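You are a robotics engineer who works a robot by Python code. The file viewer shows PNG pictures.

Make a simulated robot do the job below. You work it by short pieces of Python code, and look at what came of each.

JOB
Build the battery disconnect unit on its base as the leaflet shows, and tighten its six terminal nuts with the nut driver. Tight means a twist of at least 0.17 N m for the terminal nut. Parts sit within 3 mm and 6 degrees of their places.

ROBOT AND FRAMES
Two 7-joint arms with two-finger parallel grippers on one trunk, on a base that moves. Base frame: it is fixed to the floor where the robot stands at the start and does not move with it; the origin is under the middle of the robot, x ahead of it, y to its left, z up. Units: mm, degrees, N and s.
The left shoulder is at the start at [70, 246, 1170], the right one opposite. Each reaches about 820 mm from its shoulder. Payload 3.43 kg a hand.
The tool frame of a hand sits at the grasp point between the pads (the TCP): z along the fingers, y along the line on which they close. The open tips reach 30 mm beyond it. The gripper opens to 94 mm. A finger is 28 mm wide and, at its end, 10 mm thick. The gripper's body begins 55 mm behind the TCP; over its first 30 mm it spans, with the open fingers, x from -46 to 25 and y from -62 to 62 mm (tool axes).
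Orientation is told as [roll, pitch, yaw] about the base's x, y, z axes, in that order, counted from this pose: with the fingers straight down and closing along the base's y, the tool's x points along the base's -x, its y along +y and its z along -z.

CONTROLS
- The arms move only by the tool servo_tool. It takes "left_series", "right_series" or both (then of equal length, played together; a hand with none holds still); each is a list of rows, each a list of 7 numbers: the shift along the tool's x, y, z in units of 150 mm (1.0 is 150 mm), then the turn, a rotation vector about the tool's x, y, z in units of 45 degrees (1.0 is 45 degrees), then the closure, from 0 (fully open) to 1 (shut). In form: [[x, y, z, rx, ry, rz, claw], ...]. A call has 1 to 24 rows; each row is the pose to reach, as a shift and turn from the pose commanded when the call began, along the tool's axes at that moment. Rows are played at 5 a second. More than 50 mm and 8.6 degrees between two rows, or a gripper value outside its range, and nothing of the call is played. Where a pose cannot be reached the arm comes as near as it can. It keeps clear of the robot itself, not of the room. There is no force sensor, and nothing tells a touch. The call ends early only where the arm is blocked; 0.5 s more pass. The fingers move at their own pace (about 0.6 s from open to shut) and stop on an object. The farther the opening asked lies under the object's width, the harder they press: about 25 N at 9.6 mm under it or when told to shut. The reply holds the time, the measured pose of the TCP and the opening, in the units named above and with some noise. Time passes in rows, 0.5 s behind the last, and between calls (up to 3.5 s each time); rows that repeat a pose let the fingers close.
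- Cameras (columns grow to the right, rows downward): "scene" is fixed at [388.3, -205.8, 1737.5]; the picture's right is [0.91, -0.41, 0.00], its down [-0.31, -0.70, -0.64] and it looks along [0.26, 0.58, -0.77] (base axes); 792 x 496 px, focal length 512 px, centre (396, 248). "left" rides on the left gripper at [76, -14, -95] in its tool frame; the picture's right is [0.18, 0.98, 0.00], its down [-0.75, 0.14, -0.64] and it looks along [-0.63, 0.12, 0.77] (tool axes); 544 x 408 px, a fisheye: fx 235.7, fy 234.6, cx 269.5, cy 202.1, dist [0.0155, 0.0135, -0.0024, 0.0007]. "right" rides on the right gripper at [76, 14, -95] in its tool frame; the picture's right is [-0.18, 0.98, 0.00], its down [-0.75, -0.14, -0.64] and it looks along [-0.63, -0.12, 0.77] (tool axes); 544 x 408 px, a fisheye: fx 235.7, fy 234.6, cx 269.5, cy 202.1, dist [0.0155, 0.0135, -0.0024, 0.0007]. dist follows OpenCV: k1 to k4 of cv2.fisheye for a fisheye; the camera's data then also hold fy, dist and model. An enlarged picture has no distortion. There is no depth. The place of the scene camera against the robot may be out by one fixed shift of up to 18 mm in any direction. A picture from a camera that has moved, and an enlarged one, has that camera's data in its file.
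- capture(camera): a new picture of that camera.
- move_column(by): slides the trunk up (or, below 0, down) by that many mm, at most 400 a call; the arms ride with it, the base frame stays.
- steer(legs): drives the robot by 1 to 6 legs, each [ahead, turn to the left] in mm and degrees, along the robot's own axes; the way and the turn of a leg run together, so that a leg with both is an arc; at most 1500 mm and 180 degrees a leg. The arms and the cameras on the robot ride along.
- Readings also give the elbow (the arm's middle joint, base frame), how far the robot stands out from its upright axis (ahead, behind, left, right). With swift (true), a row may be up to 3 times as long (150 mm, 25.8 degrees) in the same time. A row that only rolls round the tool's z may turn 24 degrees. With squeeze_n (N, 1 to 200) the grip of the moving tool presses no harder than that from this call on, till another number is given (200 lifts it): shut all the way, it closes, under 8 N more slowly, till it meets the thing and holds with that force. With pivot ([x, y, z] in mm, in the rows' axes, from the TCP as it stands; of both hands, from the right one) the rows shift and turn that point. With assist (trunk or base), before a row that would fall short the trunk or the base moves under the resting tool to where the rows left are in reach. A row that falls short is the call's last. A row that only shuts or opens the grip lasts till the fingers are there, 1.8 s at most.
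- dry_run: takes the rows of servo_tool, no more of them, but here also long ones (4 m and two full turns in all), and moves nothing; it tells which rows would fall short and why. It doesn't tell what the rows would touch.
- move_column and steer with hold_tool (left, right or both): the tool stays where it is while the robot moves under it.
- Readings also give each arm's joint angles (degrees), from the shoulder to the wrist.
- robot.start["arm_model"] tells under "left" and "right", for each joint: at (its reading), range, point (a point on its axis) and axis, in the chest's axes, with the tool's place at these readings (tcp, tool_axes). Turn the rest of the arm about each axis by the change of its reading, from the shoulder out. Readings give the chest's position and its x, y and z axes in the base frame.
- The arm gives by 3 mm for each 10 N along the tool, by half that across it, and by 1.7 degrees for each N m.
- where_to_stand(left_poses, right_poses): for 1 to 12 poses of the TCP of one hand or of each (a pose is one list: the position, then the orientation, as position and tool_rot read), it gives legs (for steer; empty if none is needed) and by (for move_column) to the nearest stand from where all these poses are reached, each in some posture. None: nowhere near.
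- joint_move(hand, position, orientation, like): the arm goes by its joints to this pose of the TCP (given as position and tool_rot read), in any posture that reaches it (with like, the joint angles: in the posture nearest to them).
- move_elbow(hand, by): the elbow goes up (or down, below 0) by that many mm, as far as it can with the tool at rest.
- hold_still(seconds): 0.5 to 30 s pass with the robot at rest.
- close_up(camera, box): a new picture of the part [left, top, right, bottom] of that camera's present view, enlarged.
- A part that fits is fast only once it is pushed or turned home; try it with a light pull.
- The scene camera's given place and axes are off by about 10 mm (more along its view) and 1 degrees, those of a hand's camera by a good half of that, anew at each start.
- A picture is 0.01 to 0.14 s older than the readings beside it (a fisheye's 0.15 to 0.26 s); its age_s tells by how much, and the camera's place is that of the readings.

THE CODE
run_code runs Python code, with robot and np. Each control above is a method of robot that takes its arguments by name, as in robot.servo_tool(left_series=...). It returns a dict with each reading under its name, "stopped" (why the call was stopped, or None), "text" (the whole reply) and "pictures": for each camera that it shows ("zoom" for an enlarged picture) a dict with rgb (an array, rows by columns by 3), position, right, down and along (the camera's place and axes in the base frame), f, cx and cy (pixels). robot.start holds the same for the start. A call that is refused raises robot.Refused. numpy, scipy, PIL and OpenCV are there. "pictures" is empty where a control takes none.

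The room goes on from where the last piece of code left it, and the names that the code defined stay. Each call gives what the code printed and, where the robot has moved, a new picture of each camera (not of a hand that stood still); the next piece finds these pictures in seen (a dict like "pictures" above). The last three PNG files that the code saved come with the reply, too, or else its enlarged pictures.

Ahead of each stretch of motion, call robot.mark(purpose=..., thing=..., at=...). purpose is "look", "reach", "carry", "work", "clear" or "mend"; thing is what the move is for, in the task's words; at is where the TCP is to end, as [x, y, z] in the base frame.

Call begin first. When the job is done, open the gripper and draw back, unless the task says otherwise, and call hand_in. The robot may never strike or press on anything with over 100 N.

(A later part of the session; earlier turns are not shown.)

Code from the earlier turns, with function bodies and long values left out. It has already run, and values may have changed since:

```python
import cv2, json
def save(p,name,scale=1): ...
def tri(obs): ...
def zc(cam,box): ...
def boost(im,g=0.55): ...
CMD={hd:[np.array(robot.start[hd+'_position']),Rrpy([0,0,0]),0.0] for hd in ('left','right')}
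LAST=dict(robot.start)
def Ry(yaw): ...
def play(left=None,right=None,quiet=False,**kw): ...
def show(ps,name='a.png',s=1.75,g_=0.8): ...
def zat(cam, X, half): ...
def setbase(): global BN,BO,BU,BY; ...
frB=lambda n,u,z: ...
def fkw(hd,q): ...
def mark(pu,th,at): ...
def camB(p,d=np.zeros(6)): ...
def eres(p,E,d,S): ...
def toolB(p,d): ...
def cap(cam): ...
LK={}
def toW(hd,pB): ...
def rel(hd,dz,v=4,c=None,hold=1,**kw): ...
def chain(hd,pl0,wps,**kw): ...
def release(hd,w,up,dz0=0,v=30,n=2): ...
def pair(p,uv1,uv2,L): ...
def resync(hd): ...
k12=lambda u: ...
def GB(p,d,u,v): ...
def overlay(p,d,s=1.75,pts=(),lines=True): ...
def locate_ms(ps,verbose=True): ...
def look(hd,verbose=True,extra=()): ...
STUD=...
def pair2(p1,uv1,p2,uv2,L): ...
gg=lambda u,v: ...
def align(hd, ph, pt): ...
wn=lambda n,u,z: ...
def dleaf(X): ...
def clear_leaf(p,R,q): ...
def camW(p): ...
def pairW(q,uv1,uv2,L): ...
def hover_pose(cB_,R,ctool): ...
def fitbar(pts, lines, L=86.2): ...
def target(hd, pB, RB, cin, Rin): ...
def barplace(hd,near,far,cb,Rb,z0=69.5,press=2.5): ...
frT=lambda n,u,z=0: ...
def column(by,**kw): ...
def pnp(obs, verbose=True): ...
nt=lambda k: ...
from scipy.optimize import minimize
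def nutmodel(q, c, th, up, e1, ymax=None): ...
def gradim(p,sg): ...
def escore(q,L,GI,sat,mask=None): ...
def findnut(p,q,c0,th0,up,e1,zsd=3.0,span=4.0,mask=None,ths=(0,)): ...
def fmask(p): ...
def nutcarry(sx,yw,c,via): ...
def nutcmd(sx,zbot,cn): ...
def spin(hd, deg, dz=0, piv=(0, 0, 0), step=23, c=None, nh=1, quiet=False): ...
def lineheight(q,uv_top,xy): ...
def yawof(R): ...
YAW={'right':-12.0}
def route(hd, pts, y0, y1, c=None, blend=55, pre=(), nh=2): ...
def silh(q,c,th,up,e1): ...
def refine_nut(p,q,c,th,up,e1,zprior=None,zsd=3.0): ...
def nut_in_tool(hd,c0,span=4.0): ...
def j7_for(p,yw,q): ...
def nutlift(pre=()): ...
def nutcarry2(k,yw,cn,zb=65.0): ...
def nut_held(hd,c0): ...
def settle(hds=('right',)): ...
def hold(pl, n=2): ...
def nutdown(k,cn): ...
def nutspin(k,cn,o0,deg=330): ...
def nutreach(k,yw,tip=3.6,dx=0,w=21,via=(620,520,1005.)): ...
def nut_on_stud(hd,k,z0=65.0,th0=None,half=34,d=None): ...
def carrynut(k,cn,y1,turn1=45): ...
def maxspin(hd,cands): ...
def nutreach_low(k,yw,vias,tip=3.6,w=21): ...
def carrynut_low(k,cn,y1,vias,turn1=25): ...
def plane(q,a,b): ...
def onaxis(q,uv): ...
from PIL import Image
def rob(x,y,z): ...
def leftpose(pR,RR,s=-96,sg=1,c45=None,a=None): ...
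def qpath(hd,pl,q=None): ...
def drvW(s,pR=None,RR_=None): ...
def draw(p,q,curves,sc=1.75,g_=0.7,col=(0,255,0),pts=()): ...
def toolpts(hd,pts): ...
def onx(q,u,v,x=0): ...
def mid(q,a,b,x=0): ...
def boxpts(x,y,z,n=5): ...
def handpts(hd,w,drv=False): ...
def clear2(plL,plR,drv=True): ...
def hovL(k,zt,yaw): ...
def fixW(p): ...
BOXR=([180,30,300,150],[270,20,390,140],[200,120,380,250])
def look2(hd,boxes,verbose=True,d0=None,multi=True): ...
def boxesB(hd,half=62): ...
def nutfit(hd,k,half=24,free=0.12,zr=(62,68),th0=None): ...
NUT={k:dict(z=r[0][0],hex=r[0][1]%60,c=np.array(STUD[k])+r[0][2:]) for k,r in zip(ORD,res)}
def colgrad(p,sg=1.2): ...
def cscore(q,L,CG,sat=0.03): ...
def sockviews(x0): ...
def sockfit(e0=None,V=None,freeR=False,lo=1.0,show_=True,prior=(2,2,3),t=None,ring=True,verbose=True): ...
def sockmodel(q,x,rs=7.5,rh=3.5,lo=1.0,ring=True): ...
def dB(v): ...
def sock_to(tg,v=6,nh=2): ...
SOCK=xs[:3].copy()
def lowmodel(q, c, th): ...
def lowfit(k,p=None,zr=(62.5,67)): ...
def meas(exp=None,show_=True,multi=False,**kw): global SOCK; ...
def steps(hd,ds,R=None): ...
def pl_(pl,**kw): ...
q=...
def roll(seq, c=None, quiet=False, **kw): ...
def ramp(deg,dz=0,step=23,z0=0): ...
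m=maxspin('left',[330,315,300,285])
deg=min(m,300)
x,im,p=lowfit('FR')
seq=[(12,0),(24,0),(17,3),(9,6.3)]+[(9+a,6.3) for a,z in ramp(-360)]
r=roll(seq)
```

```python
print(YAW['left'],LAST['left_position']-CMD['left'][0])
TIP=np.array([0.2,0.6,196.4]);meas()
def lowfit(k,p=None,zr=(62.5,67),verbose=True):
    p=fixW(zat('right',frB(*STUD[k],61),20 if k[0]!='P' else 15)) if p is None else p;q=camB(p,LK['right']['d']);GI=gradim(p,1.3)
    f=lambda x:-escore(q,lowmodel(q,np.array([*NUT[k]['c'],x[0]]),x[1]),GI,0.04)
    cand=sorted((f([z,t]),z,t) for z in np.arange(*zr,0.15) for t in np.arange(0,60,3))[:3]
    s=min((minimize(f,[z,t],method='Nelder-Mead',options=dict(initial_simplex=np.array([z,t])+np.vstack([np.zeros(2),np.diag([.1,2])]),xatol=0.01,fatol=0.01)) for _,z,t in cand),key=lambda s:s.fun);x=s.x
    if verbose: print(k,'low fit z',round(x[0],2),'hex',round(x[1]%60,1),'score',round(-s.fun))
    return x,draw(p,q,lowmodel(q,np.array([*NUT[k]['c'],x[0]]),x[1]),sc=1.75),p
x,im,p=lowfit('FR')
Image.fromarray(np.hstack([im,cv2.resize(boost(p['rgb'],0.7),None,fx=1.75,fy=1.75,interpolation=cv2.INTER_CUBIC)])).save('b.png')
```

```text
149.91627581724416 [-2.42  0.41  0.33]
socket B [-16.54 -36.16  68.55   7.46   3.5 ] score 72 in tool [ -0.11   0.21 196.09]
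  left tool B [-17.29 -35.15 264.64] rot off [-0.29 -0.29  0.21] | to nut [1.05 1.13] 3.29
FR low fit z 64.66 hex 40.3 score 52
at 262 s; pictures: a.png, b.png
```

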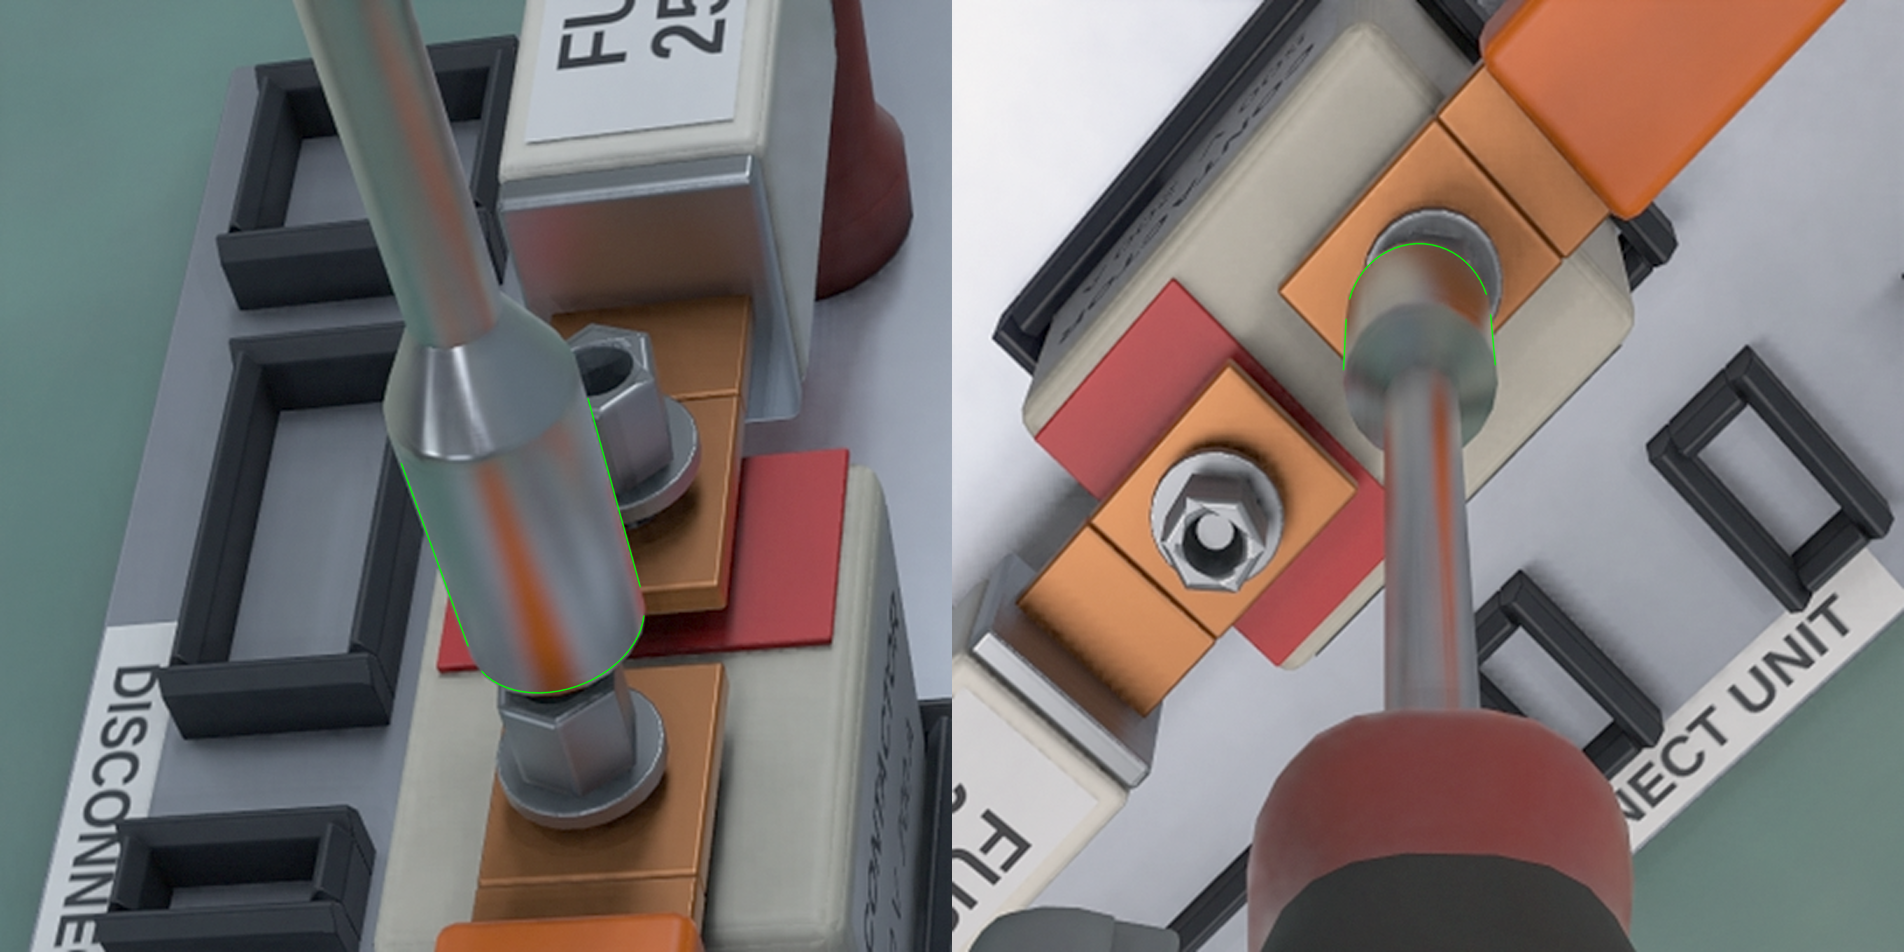

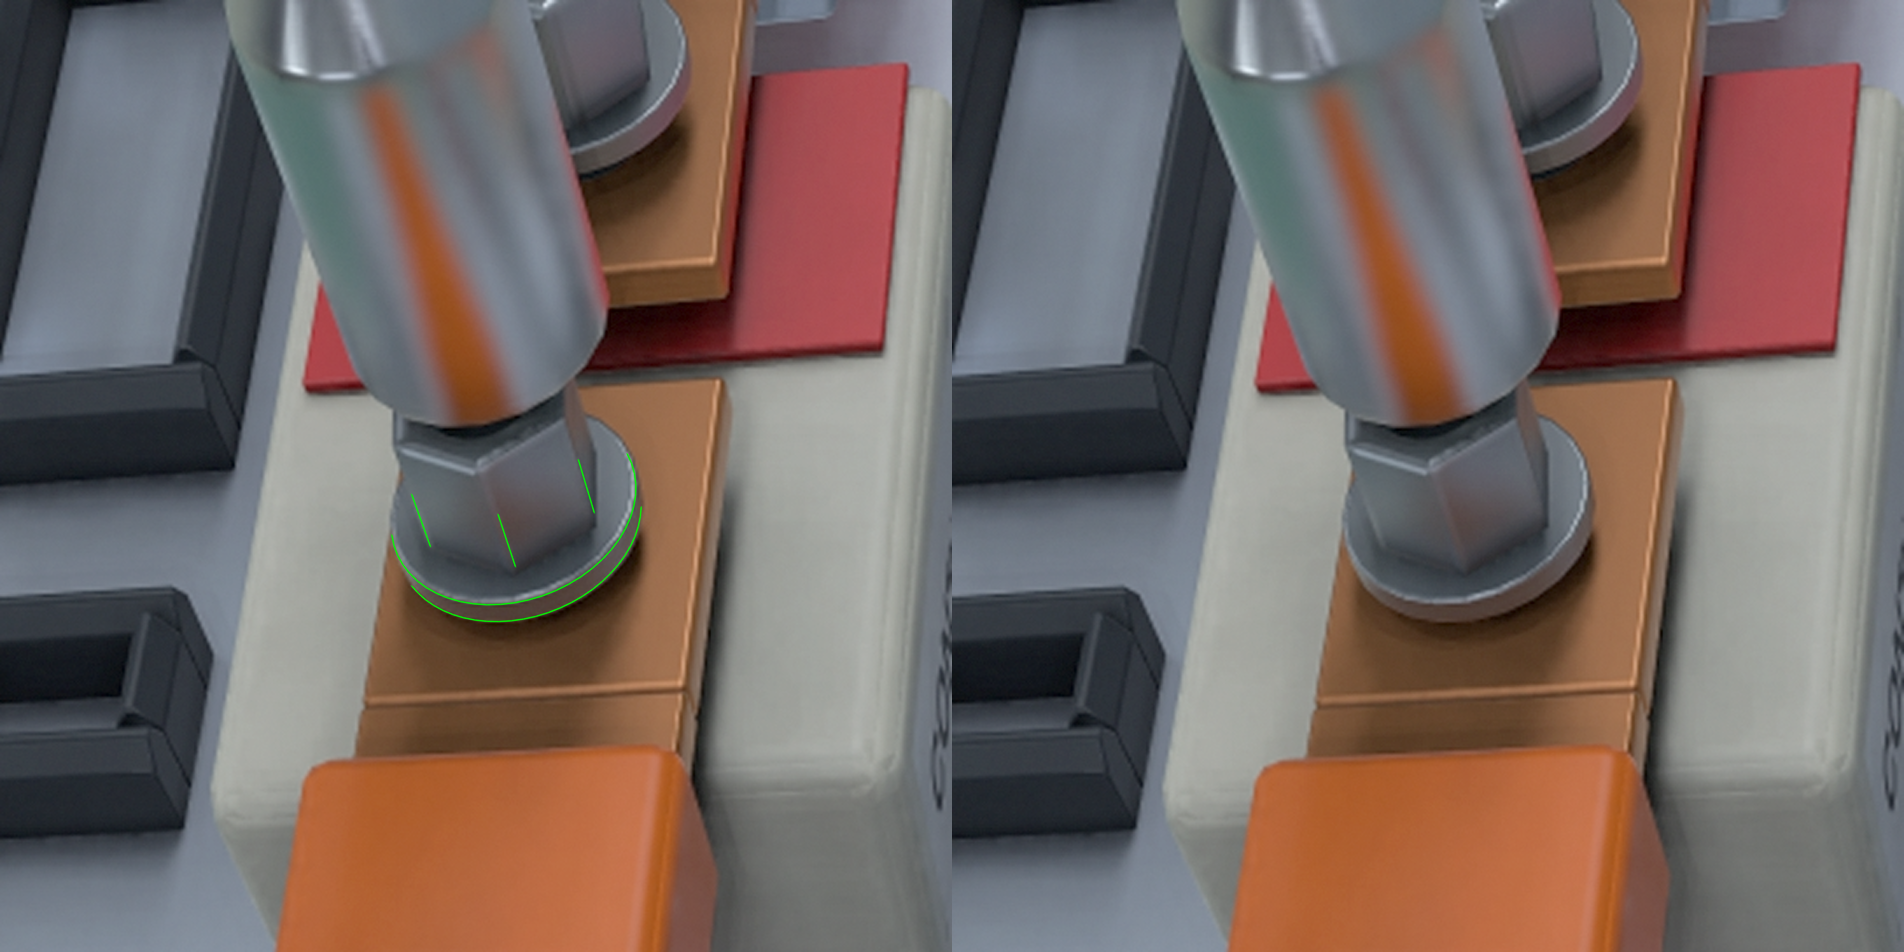

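```python
NUT['FR']['z']=64.4;TIP=np.array([-0.1,0.2,196.3]);PIV=np.array([-0.1,0.2,0])
def engage(k,dyaw=0,depth=4.4,gain=1.0):
    e=(NUT[k]['c']-SOCK[:2])*gain;z0=SOCK[2];z1=NUT[k]['z']-depth;zt=NUT[k]['z']+0.6
    zs=[max(zt+1.6,z0-6)] if z0-zt>2.6 else [z0-0.5]
    while zs[-1]-3.4>z1: zs.append(zs[-1]-2.6 if len(zs)<3 else zs[-1]-3)
    zs.append(z1);YAW['left']+=dyaw
    pl=steps('left',[[*e,z-z0] for z in zs],Ry(YAW['left']));mark('work','terminal nut',pl[-1][0]);r=play(left=pl)
    print('  zs',np.round(zs,1));return r
engage('FR',-5);settle(('left',));print(LAST['left_position']-CMD['left'][0]);meas()
```

```text
left t 263.1 cmd [ 427.99  758.81 1122.22] err [-1.19 -0.11  1.88] [ 0.02 -0.5   0.08] camerr None w 30.5 q [153.1, -15.2, 37.4, 90.3, 13.2, -69.4, 156.9] chest 1223.2
  zs [66.6 64.  61.4 60. ]
[-1.39 -0.01  1.58]
socket B [-17.51 -37.05  59.95   7.46   3.5 ] score 78 in tool [ -0.31   0.15 196.56]
  left tool B [-18.26 -36.12 256.51] rot off [-0.33 -0.3   0.17] | to nut [0.08 0.24] -4.45
at 264 s; pictures: scene, left, a.png
```

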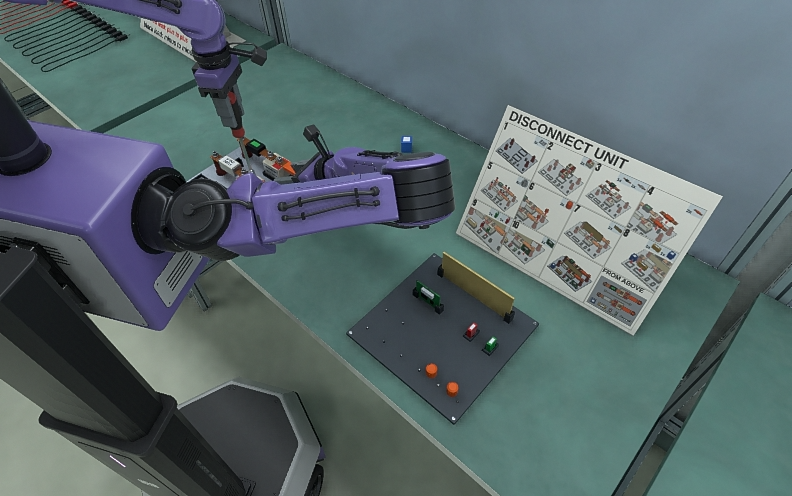

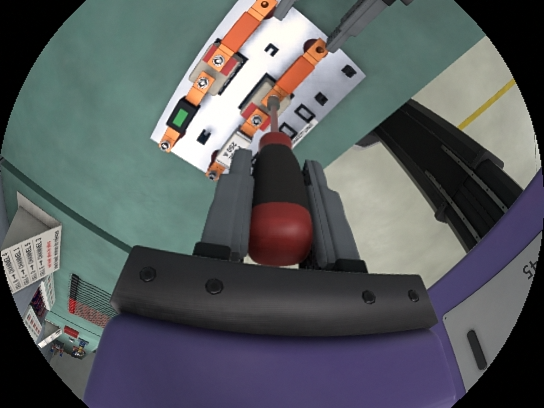

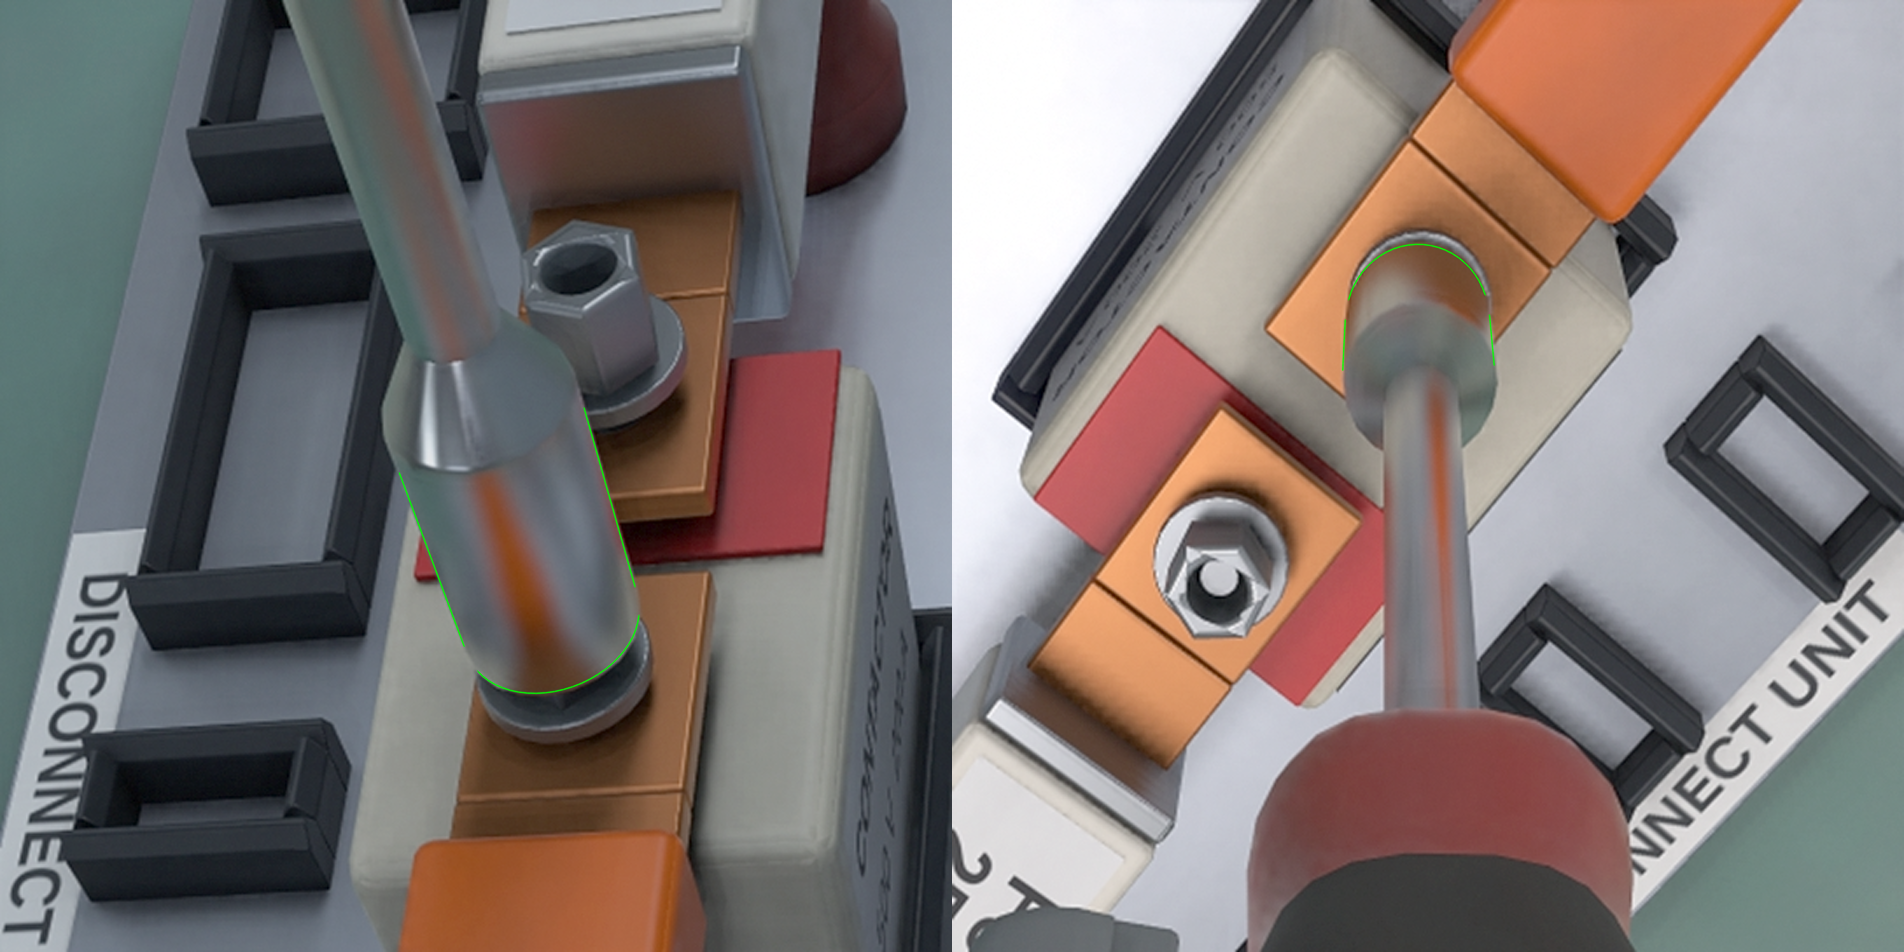

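```python
pa=fixW(zat('right',frB(-17.5,-25,54),26));pb=fixW(zat('left',frB(-17.5,-25,54),26))
qa=camB(pa,LK['right']['d']);qb=camB(pb,LK['left']['d'])
show([pa,pb],'a.png',g_=0.7)
```

```text
at 264 s; pictures: a.png
```

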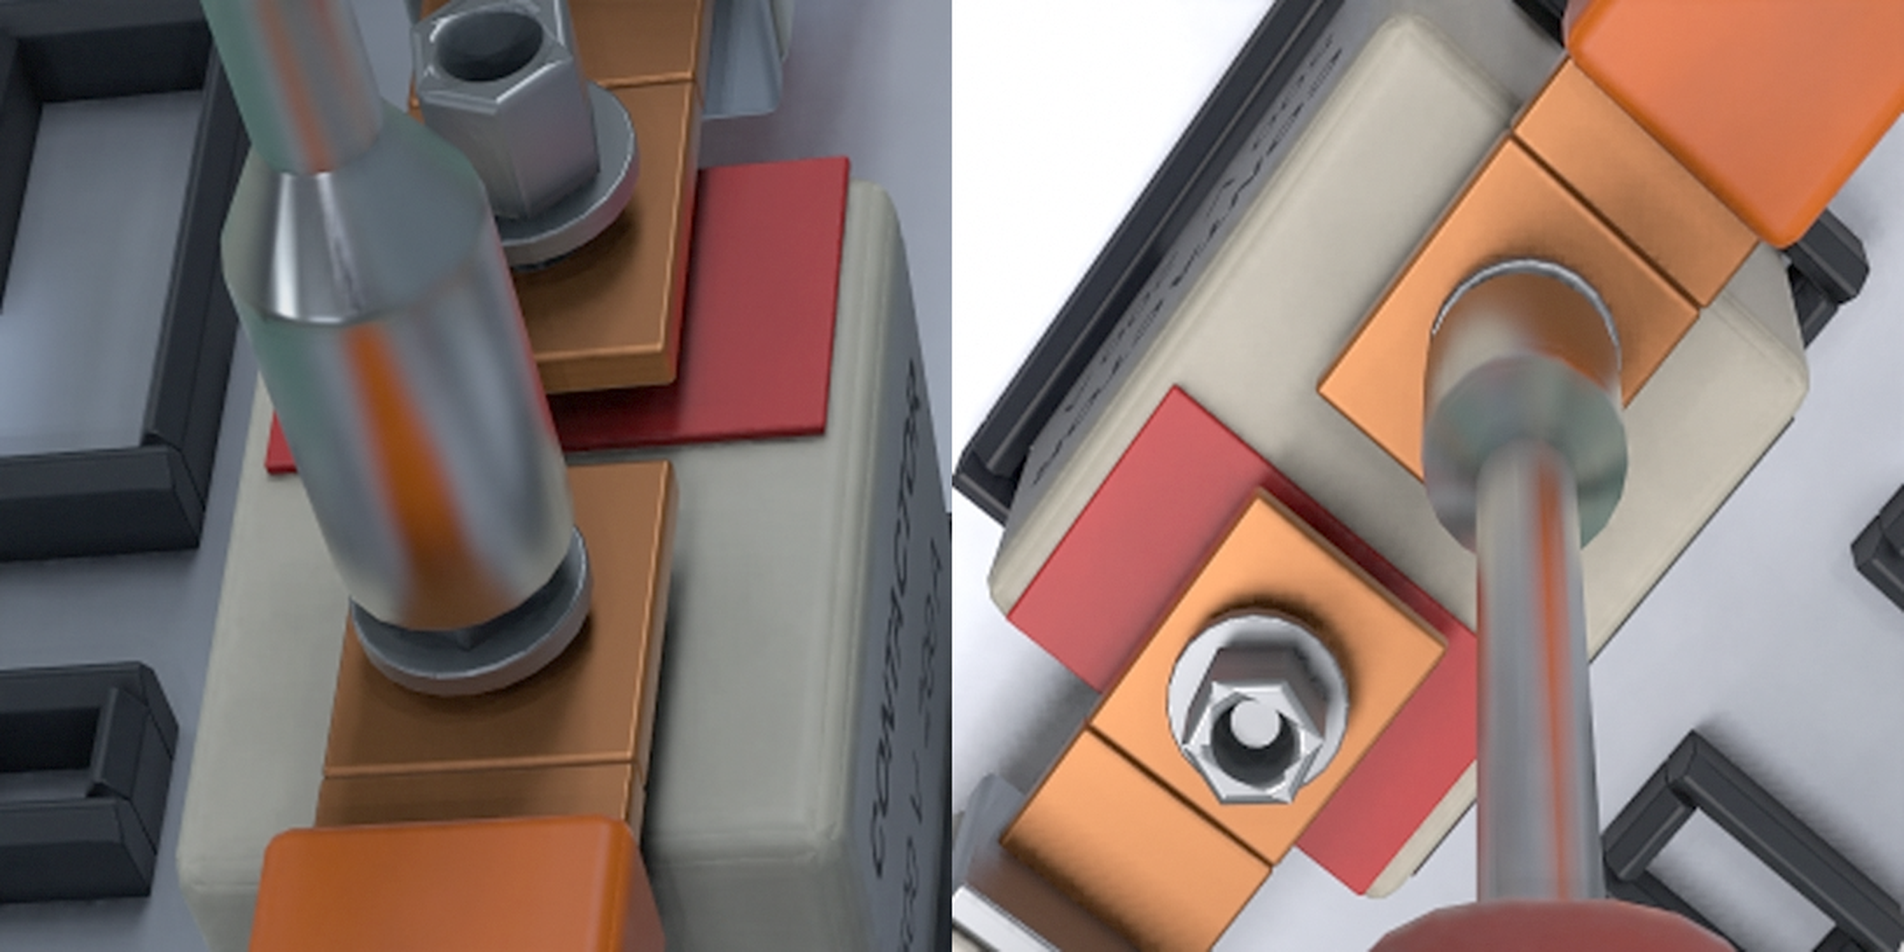

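```python
for nm,a,b in [('bar end',(667,463),(1321,389)),('seam+',(631,760),(1514,135)),('seam-',(327,773),(1701,309)),('fuse corner',(665,349),(1257,499)),('fuse seam',(693,81),(1092,727)),('FL top',(490,45),(1254,744))]:
    print(nm,tri([(qa,*gg(*a)),(qb,*gg(*b))]))
x,im,p=lowfit('FR');x,im,p=lowfit('FL');x,im=nutfit('right','FL',20)
```

```text
bar end (array([ -6.93, -24.95,  52.61]), [0.12243722310832635, 0.12243722310833344])
seam+ (array([ -7.06, -48.66,  52.69]), [0.1433646202413587, 0.14336462024135746])
seam- (array([-26.23, -48.48,  52.86]), [0.1155220514227354, 0.11552205142273163])
fuse corner (array([ -8.06, -14.96,  52.33]), [0.17687200201489034, 0.17687200201489062])
fuse seam (array([-8.31,  8.52, 52.59]), [0.3031024911819271, 0.3031024911819144])
FL top (array([-17.58,  -3.18,  65.37]), [0.10825509846816948, 0.108255098468163])
FR low fit z 64.75 hex 16.0 score 46
FL low fit z 65.71 hex 40.4 score 34
FL top z 65.28 hex 41.8 dxy [-0.08  0.01] score 78
at 264 s; pictures: 888_zoom.png, 890_zoom.png, 892_zoom.png
```

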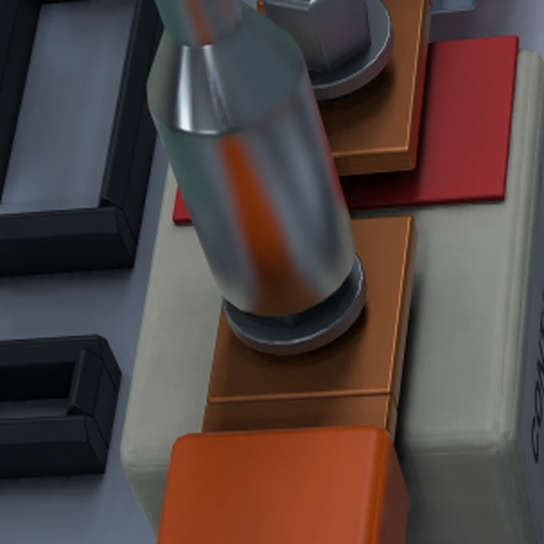

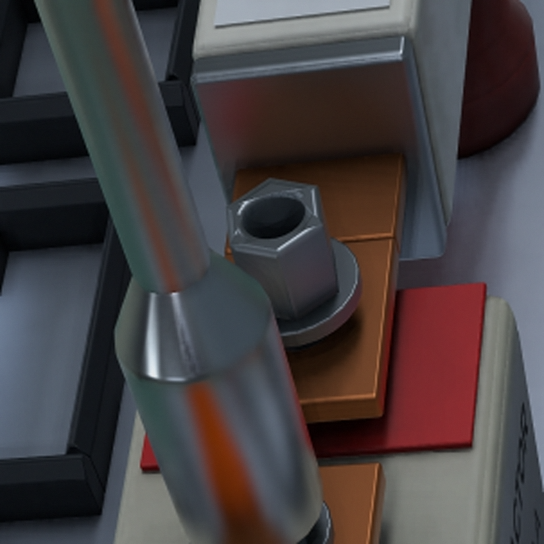

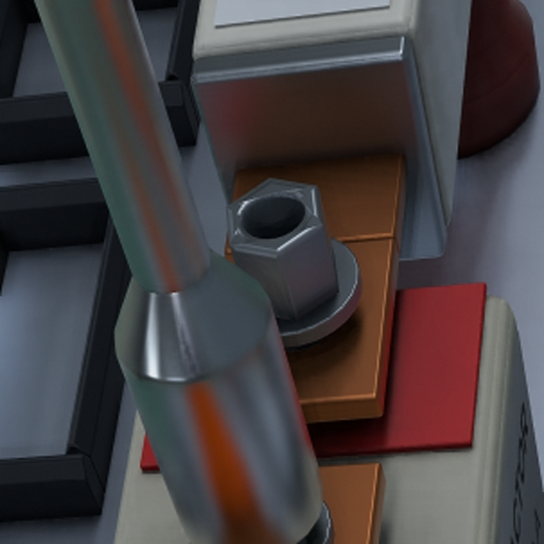

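```python
def stroke(k,deg,**kw):
    mark('work','terminal nut',CMD['left'][0]+[0,0,-deg/360]);r=roll(ramp(deg,-deg/360),**kw);NUT[k]['z']-=deg/360;NUT[k]['turn']=NUT[k].get('turn',0)+deg;return r
def unwind(deg,up=8.6,back=5):
    mark('work','terminal nut',CMD['left'][0]+[0,0,up])
    r=roll([(-back*0.6,up*0.4),(-back,up)]+[(-back+a,up) for a,z in ramp(-deg)]);settle(('left',));return r
NUT['FR']['turn']=368
r=stroke('FR',380);print(r['left_elbow'],[v for k_,v in r.items() if 'allow' in k_])
x,im,p=lowfit('FR',zr=(62,66))
r=unwind(360);print(YAW['left'],[v for k_,v in r.items() if 'allow' in k_])
meas();x,im,p=lowfit('FR',zr=(62,66));print('nut-yaw',(x[1]-(YAW['left']-BY))%60)
Image.fromarray(im).save('b.png')
```

```text
left t 268.5 cmd [ 428.01  758.74 1121.16] err [-1.81 -1.34 -1.16] [-0.08 -0.06  0.08] camerr None w 30.5 q [81.7, 6.7, 111.9, 90.2, -42.1, -143.6, -148.1] chest 1226.8
[138.9, 893.2, 1198.2] [[40.0, -360.0]]
FR low fit z 64.34 hex 47.9 score 42
left t 272.9 cmd [ 428.01  758.76 1129.76] err [ 0.49 -0.46 -0.36] [ 0.2  -0.09 -0.32] camerr None w 30.5 q [150.7, -12.9, 40.0, 89.5, 8.6, -71.1, 145.6] chest 1227.2
129.91627581724416 [[360.0, -20.0]]
socket B [-17.27 -37.14  66.71   7.46   3.5 ] score 71 in tool [ -0.61  -0.18 196.69]
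  left tool B [-17.2  -37.75 263.4 ] rot off [-0.01  0.03 -0.22] | to nut [0.32 0.15] 3.37
FR low fit z 64.8 hex 17.6 score 41
nut-yaw 34.304722261428836
at 273 s; pictures: scene, left, a.png, b.png
```

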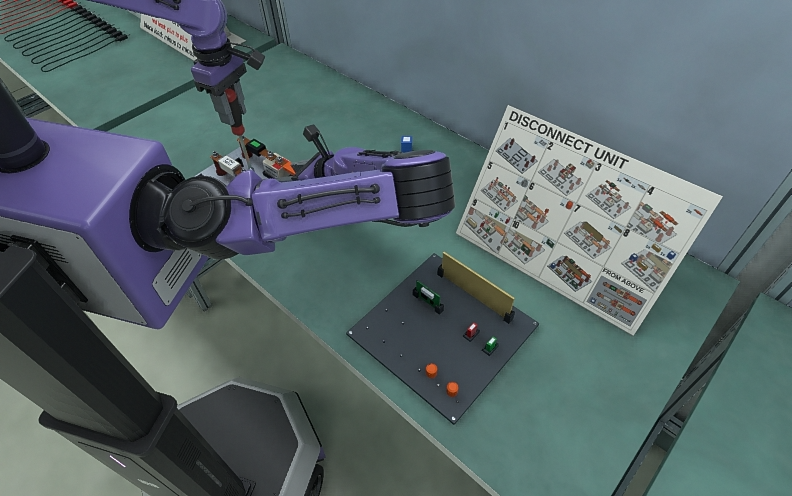

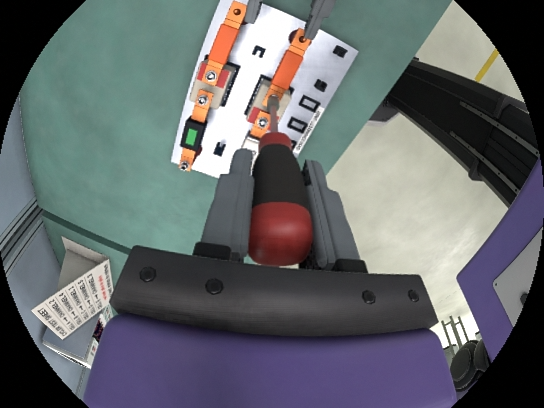

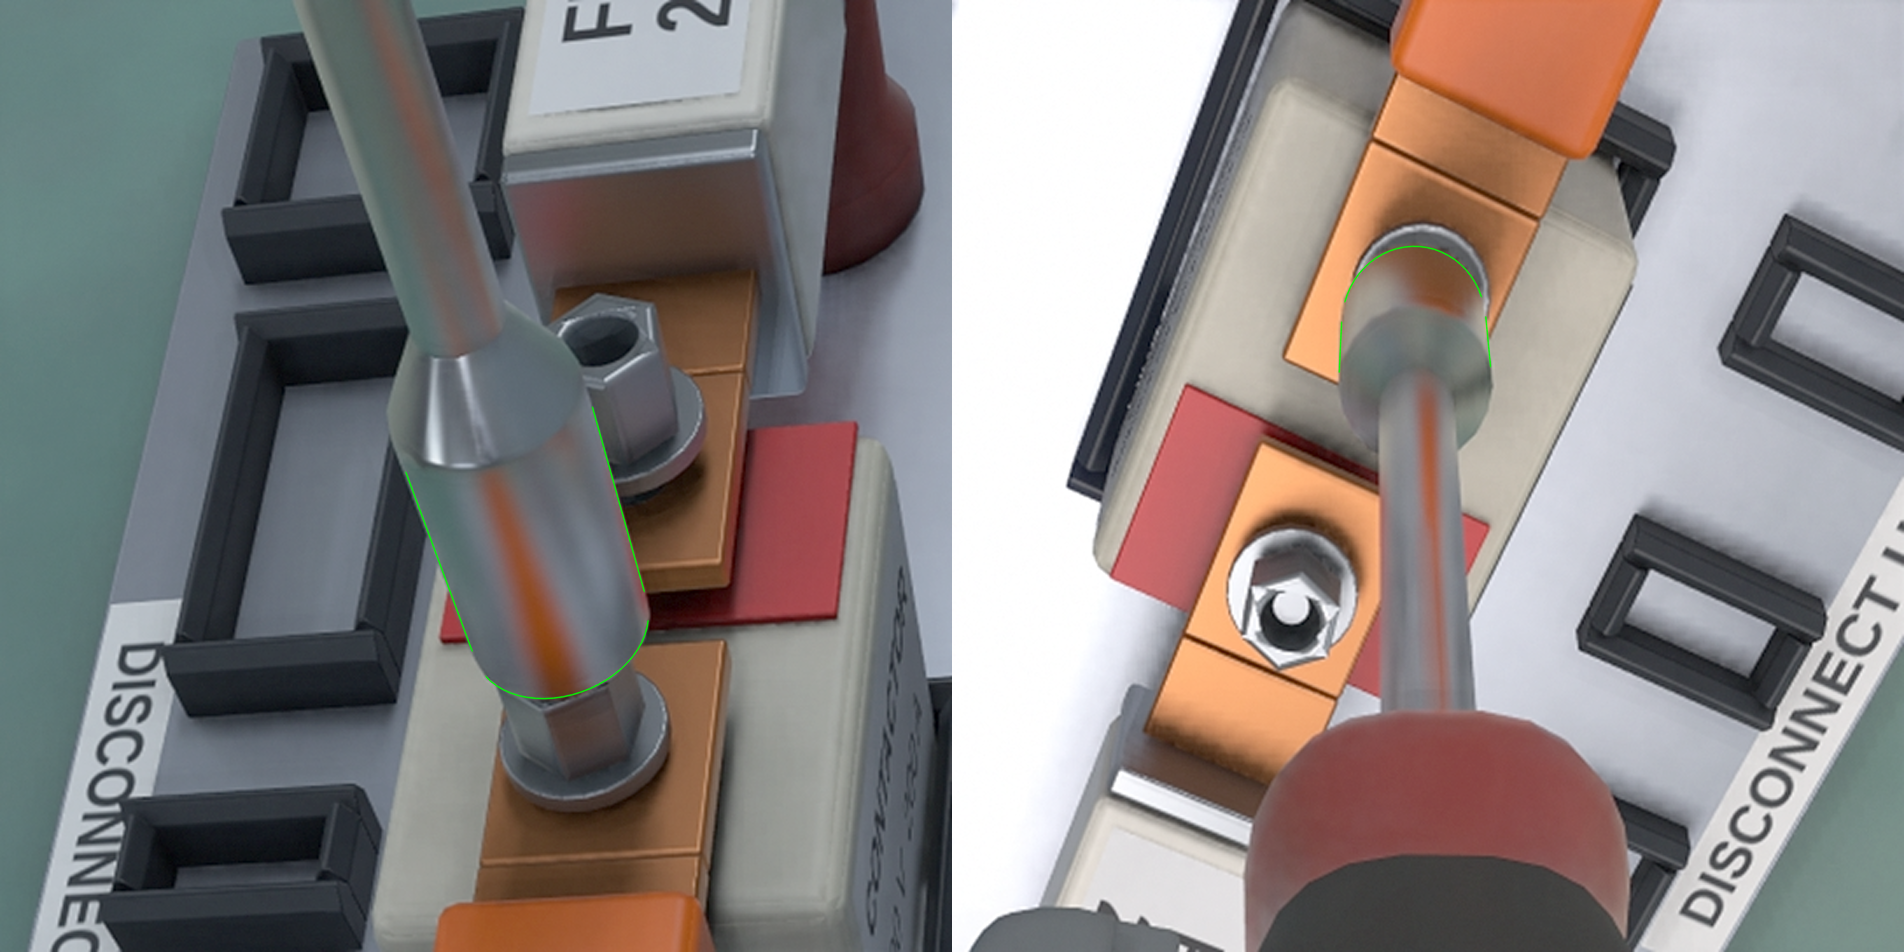

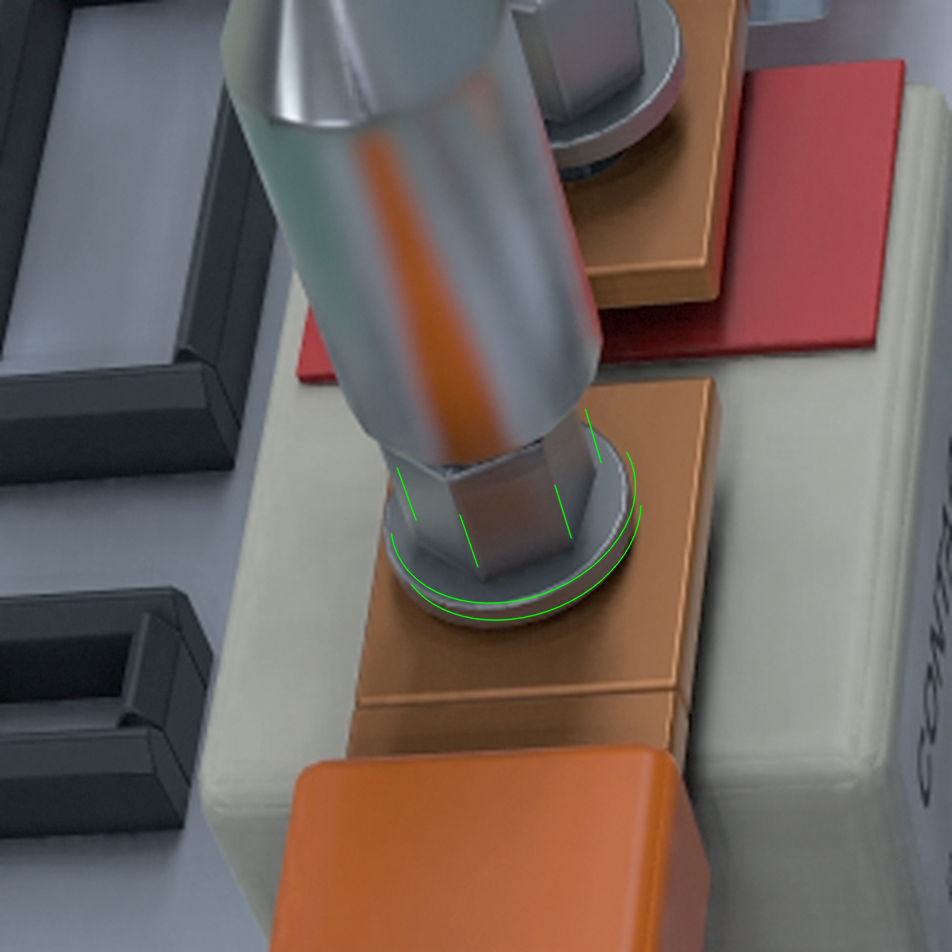

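```python
look2('right',BOXR,True,LK['right']['d']);look2('left',boxesB('left'),True,LK['left']['d']*[1,1,1,0,0,0])
pa2=fixW(zat('right',frB(-17.5,-25,54),26));pb2=fixW(zat('left',frB(-17.5,-25,54),26))
qa2=camB(pa2,LK['right']['d']);qb2=camB(pb2,LK['left']['d'])
show([pa2,pb2],'a.png',g_=0.7)
show([pa,pa2],'b.png',g_=0.7)
ph=zc('left',[215,130,345,270]);save(boost(ph['rgb'],0.6),'c.png',1.5)
```

```text
locate n 248 inl 248 med 0.19 d [-1.87 -1.31 -0.84 -0.24 -0.03  0.13] sd [0.13 0.1  0.12 0.02 0.03 0.02]
right toolB [  18.08 -151.8   106.95] rpy [ -0.    61.76 -81.49] off [-1.92 -1.8  -1.05] rot off [-0.24 -0.03  0.13]
locate n 422 inl 422 med 0.2 d [-1.23 -0.43  0.25 -0.01  0.03 -0.22] sd [0.39 0.24 0.12 0.04 0.06 0.01]
left toolB [-17.19 -37.74 263.4 ] rpy [  0.03   0.   103.08] off [-1.01 -0.31  0.26] rot off [-0.01  0.03 -0.22]
at 273 s; pictures: a.png, b.png, c.png
```

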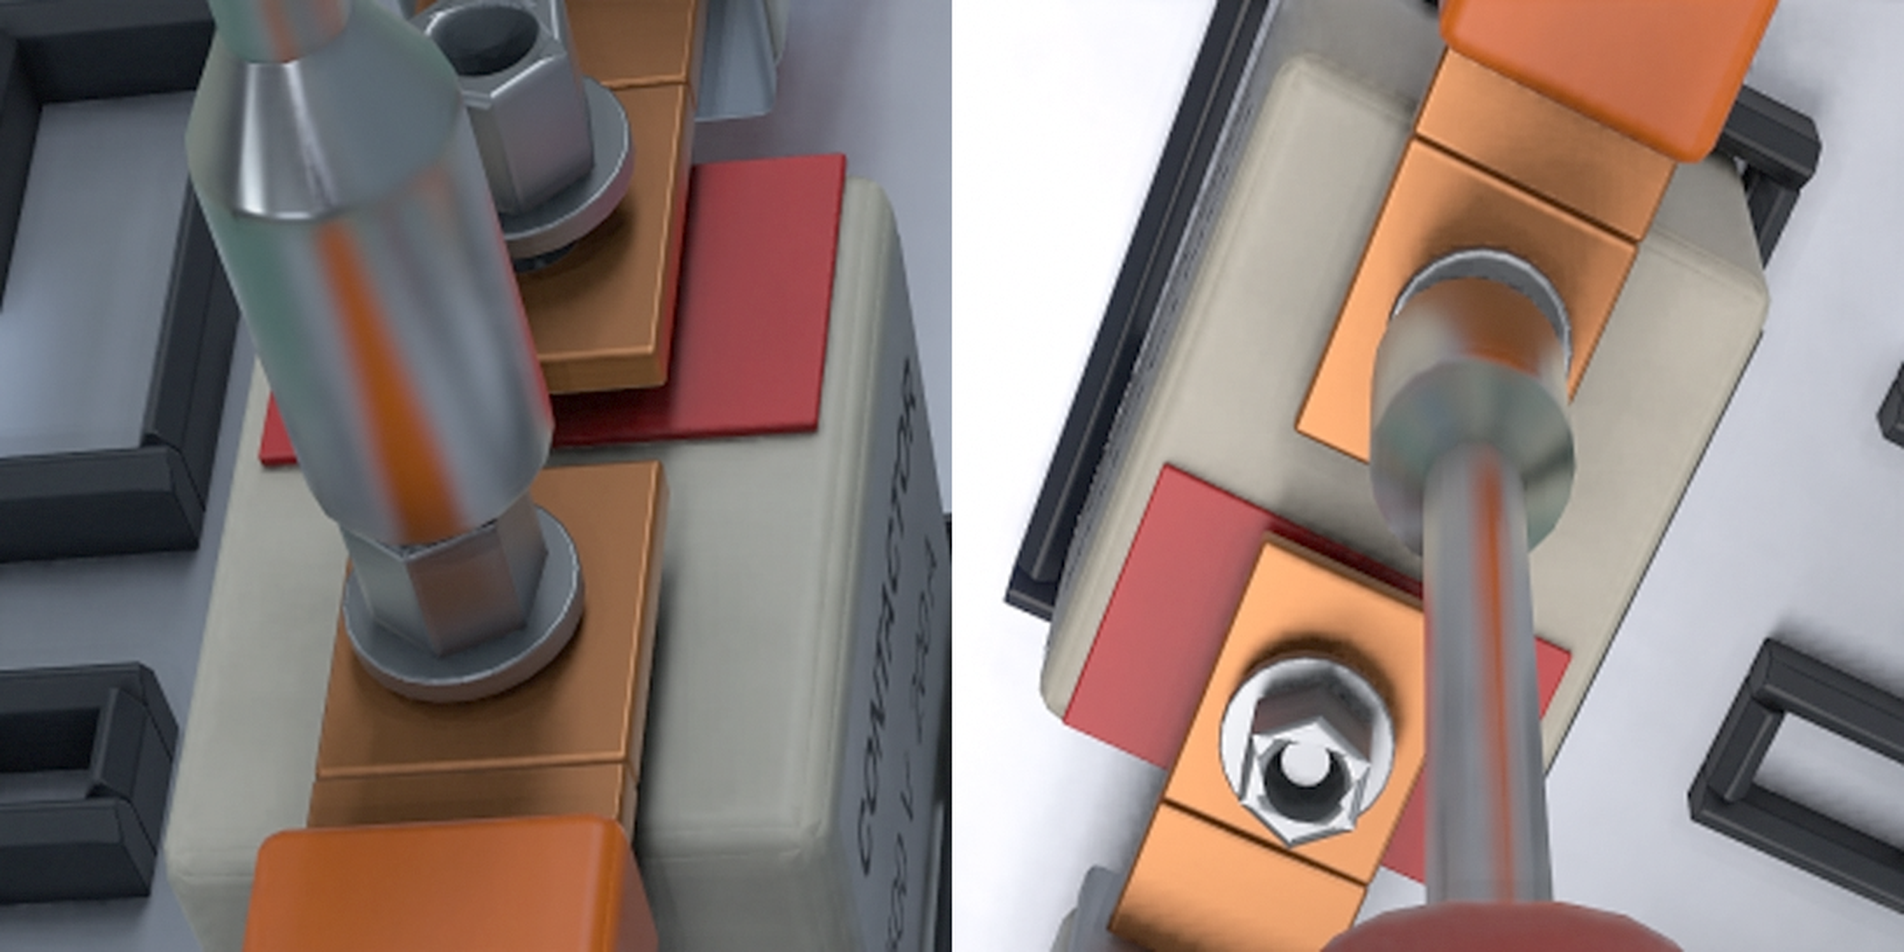

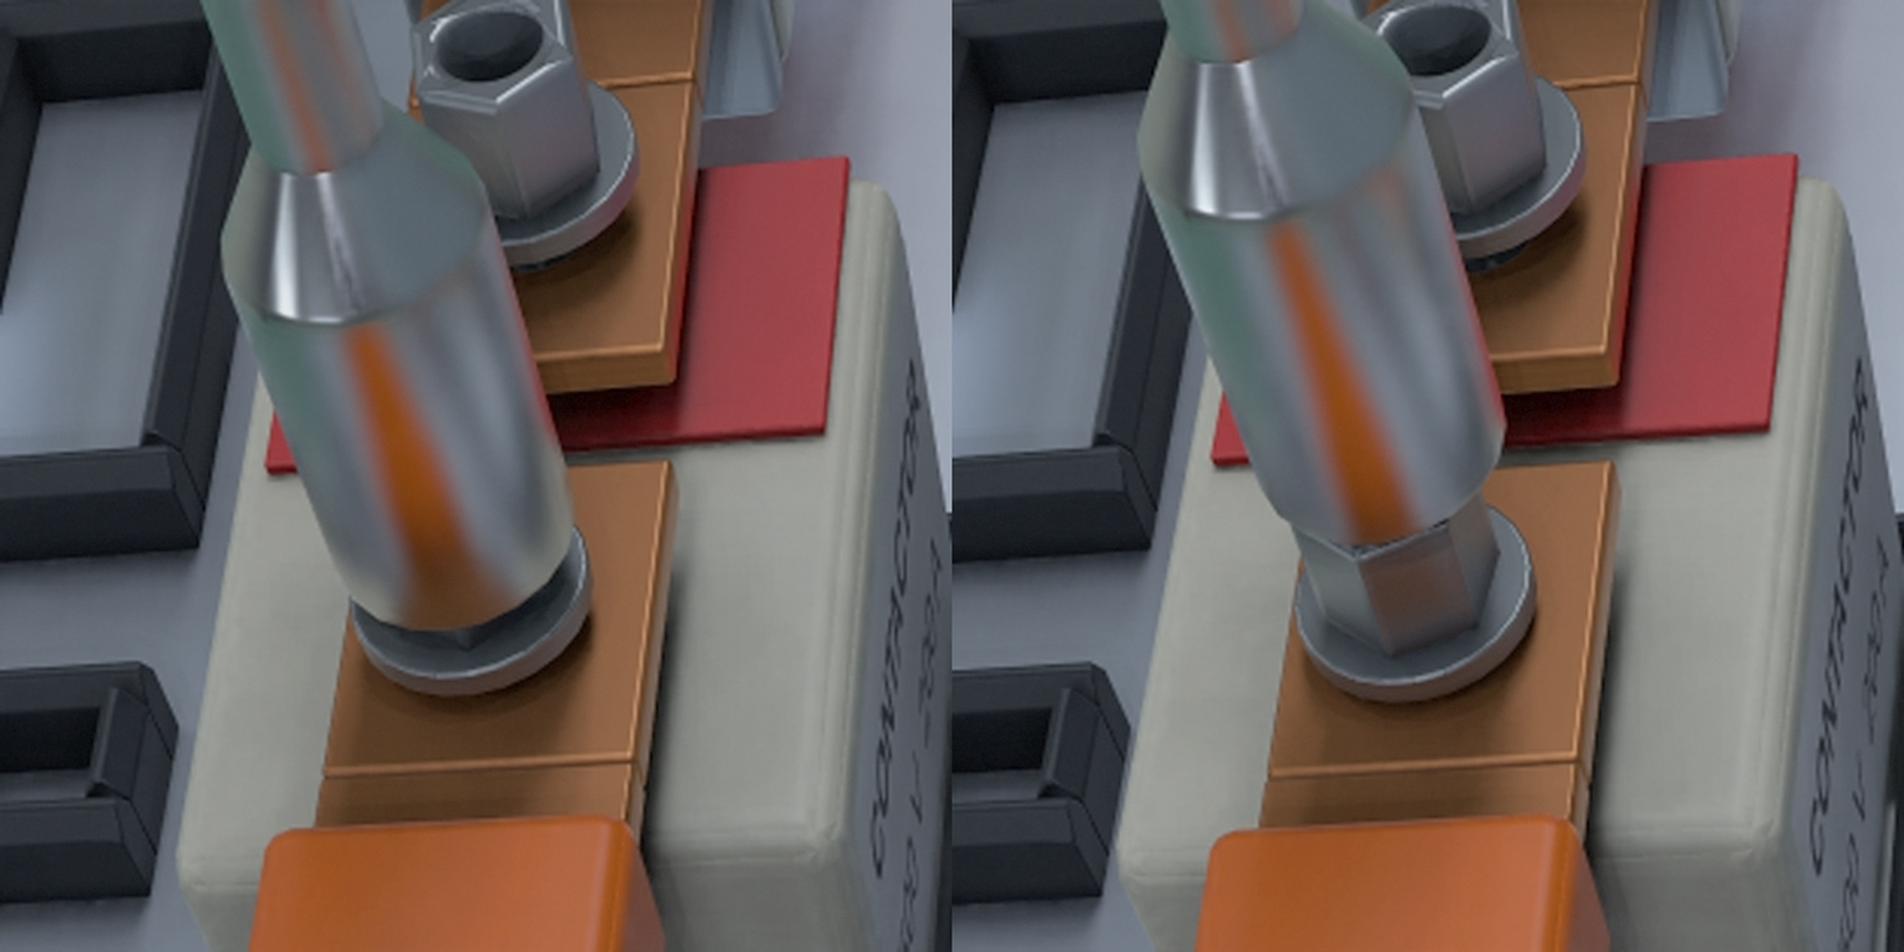

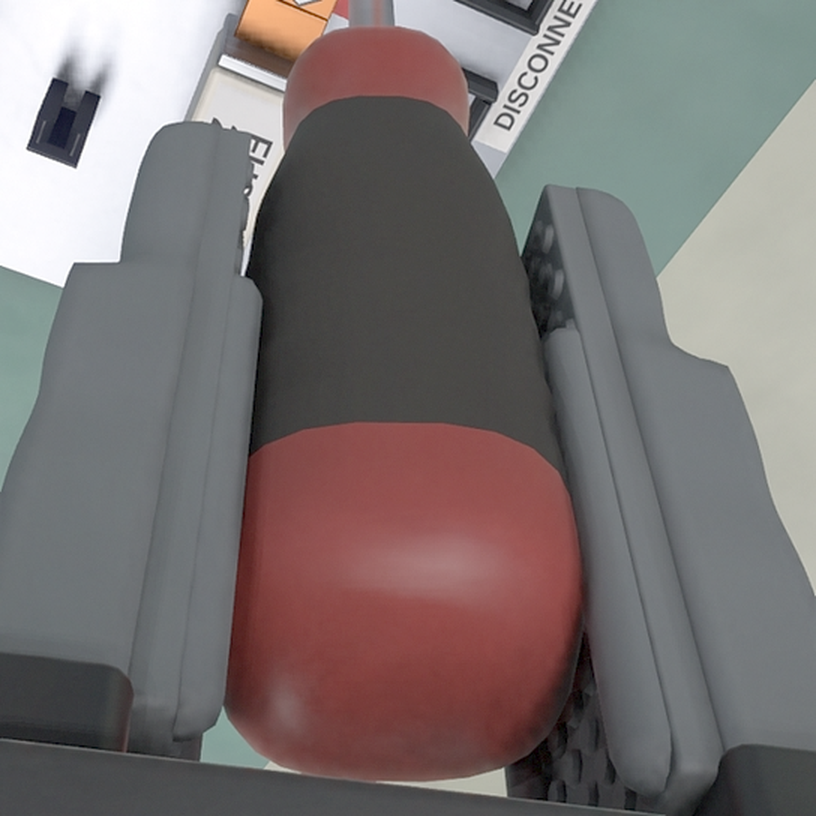

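```python
for nm,a,b in [('bar end',(657,464),(1298,428)),('seam+',(623,761),(1416,136)),('seam-',(321,773),(1638,240)),('fuse corner',(656,350),(1267,545)),('fuse seam',(685,81),(1165,800)),('FL top',(483,38),(1307,778))]:
    print(nm,tri([(qa2,*gg(*a)),(qb2,*gg(*b))]))
def nut2(k,z0=None,du=0.25,covered=False,verbose=True):
    # flange and hexagon in the right view with a free place; the height is tied to the count of turns
    z0=NUT[k]['z'] if z0 is None else z0
    p=fixW(zat('right',frB(*STUD[k],61),20 if k[0]!='P' else 15));q=camB(p,LK['right']['d']);GI=gradim(p,1.3);c0=NUT[k]['c']
    f=lambda x:-escore(q,lowmodel(q,np.array([x[0],x[1],z0+0.3]),x[2]),GI,0.04)+((x[:2]-c0)**2).sum()/0.6**2
    cand=sorted((f(np.array([c0[0]+a,c0[1]+b,t])),a,b,t) for a in (-.6,-.3,0,.3,.6) for b in (-1.2,-.8,-.4,0,.4,.8,1.2) for t in np.arange(0,60,5))[:4]
    s=min((minimize(f,[c0[0]+a,c0[1]+b,t],method='Nelder-Mead',options=dict(initial_simplex=np.array([c0[0]+a,c0[1]+b,t])+np.vstack([np.zeros(3),np.diag([.1,.1,2])]),xatol=0.01,fatol=0.01)) for _,a,b,t in cand),key=lambda s:s.fun);x=s.x
    if verbose: print(k,'place',x[:2],'(was',c0,') hex',round(x[2]%60,1),'nut-yaw',round((x[2]-(YAW['left']-BY))%60,1),'score',round(-s.fun))
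    return x,draw(p,q,lowmodel(q,np.array([x[0],x[1],z0+0.3]),x[2]),sc=1.75)
x,im=nut2('FR');Image.fromarray(im).save('a.png');print(NUT['FR'])
```

```text
bar end (array([ -7.61, -24.57,  52.35]), [0.06786686333357288, 0.0678668633335862])
seam+ (array([ -7.64, -48.27,  52.34]), [0.10108399934262935, 0.10108399934263111])
seam- (array([-26.53, -48.72,  53.23]), [0.15480222003418326, 0.15480222003418334])
fuse corner (array([ -8.69, -14.9 ,  52.33]), [0.21061763762143695, 0.21061763762143373])
fuse seam (array([-8.77,  8.65, 52.63]), [0.20114898027700123, 0.20114898027700187])
FL top (array([-17.85,  -3.13,  65.95]), [0.043675002871072774, 0.04367500287108287])
FR place [-18.36 -36.76] (was [-17.59 -37.29] ) hex 23.4 nut-yaw 40.1 score 53
{'z': 63.34444444444445, 'hex': np.float64(48.605022580721844), 'c': array([-17.59, -37.29]), 'turn': 748}
at 273 s; pictures: a.png
```

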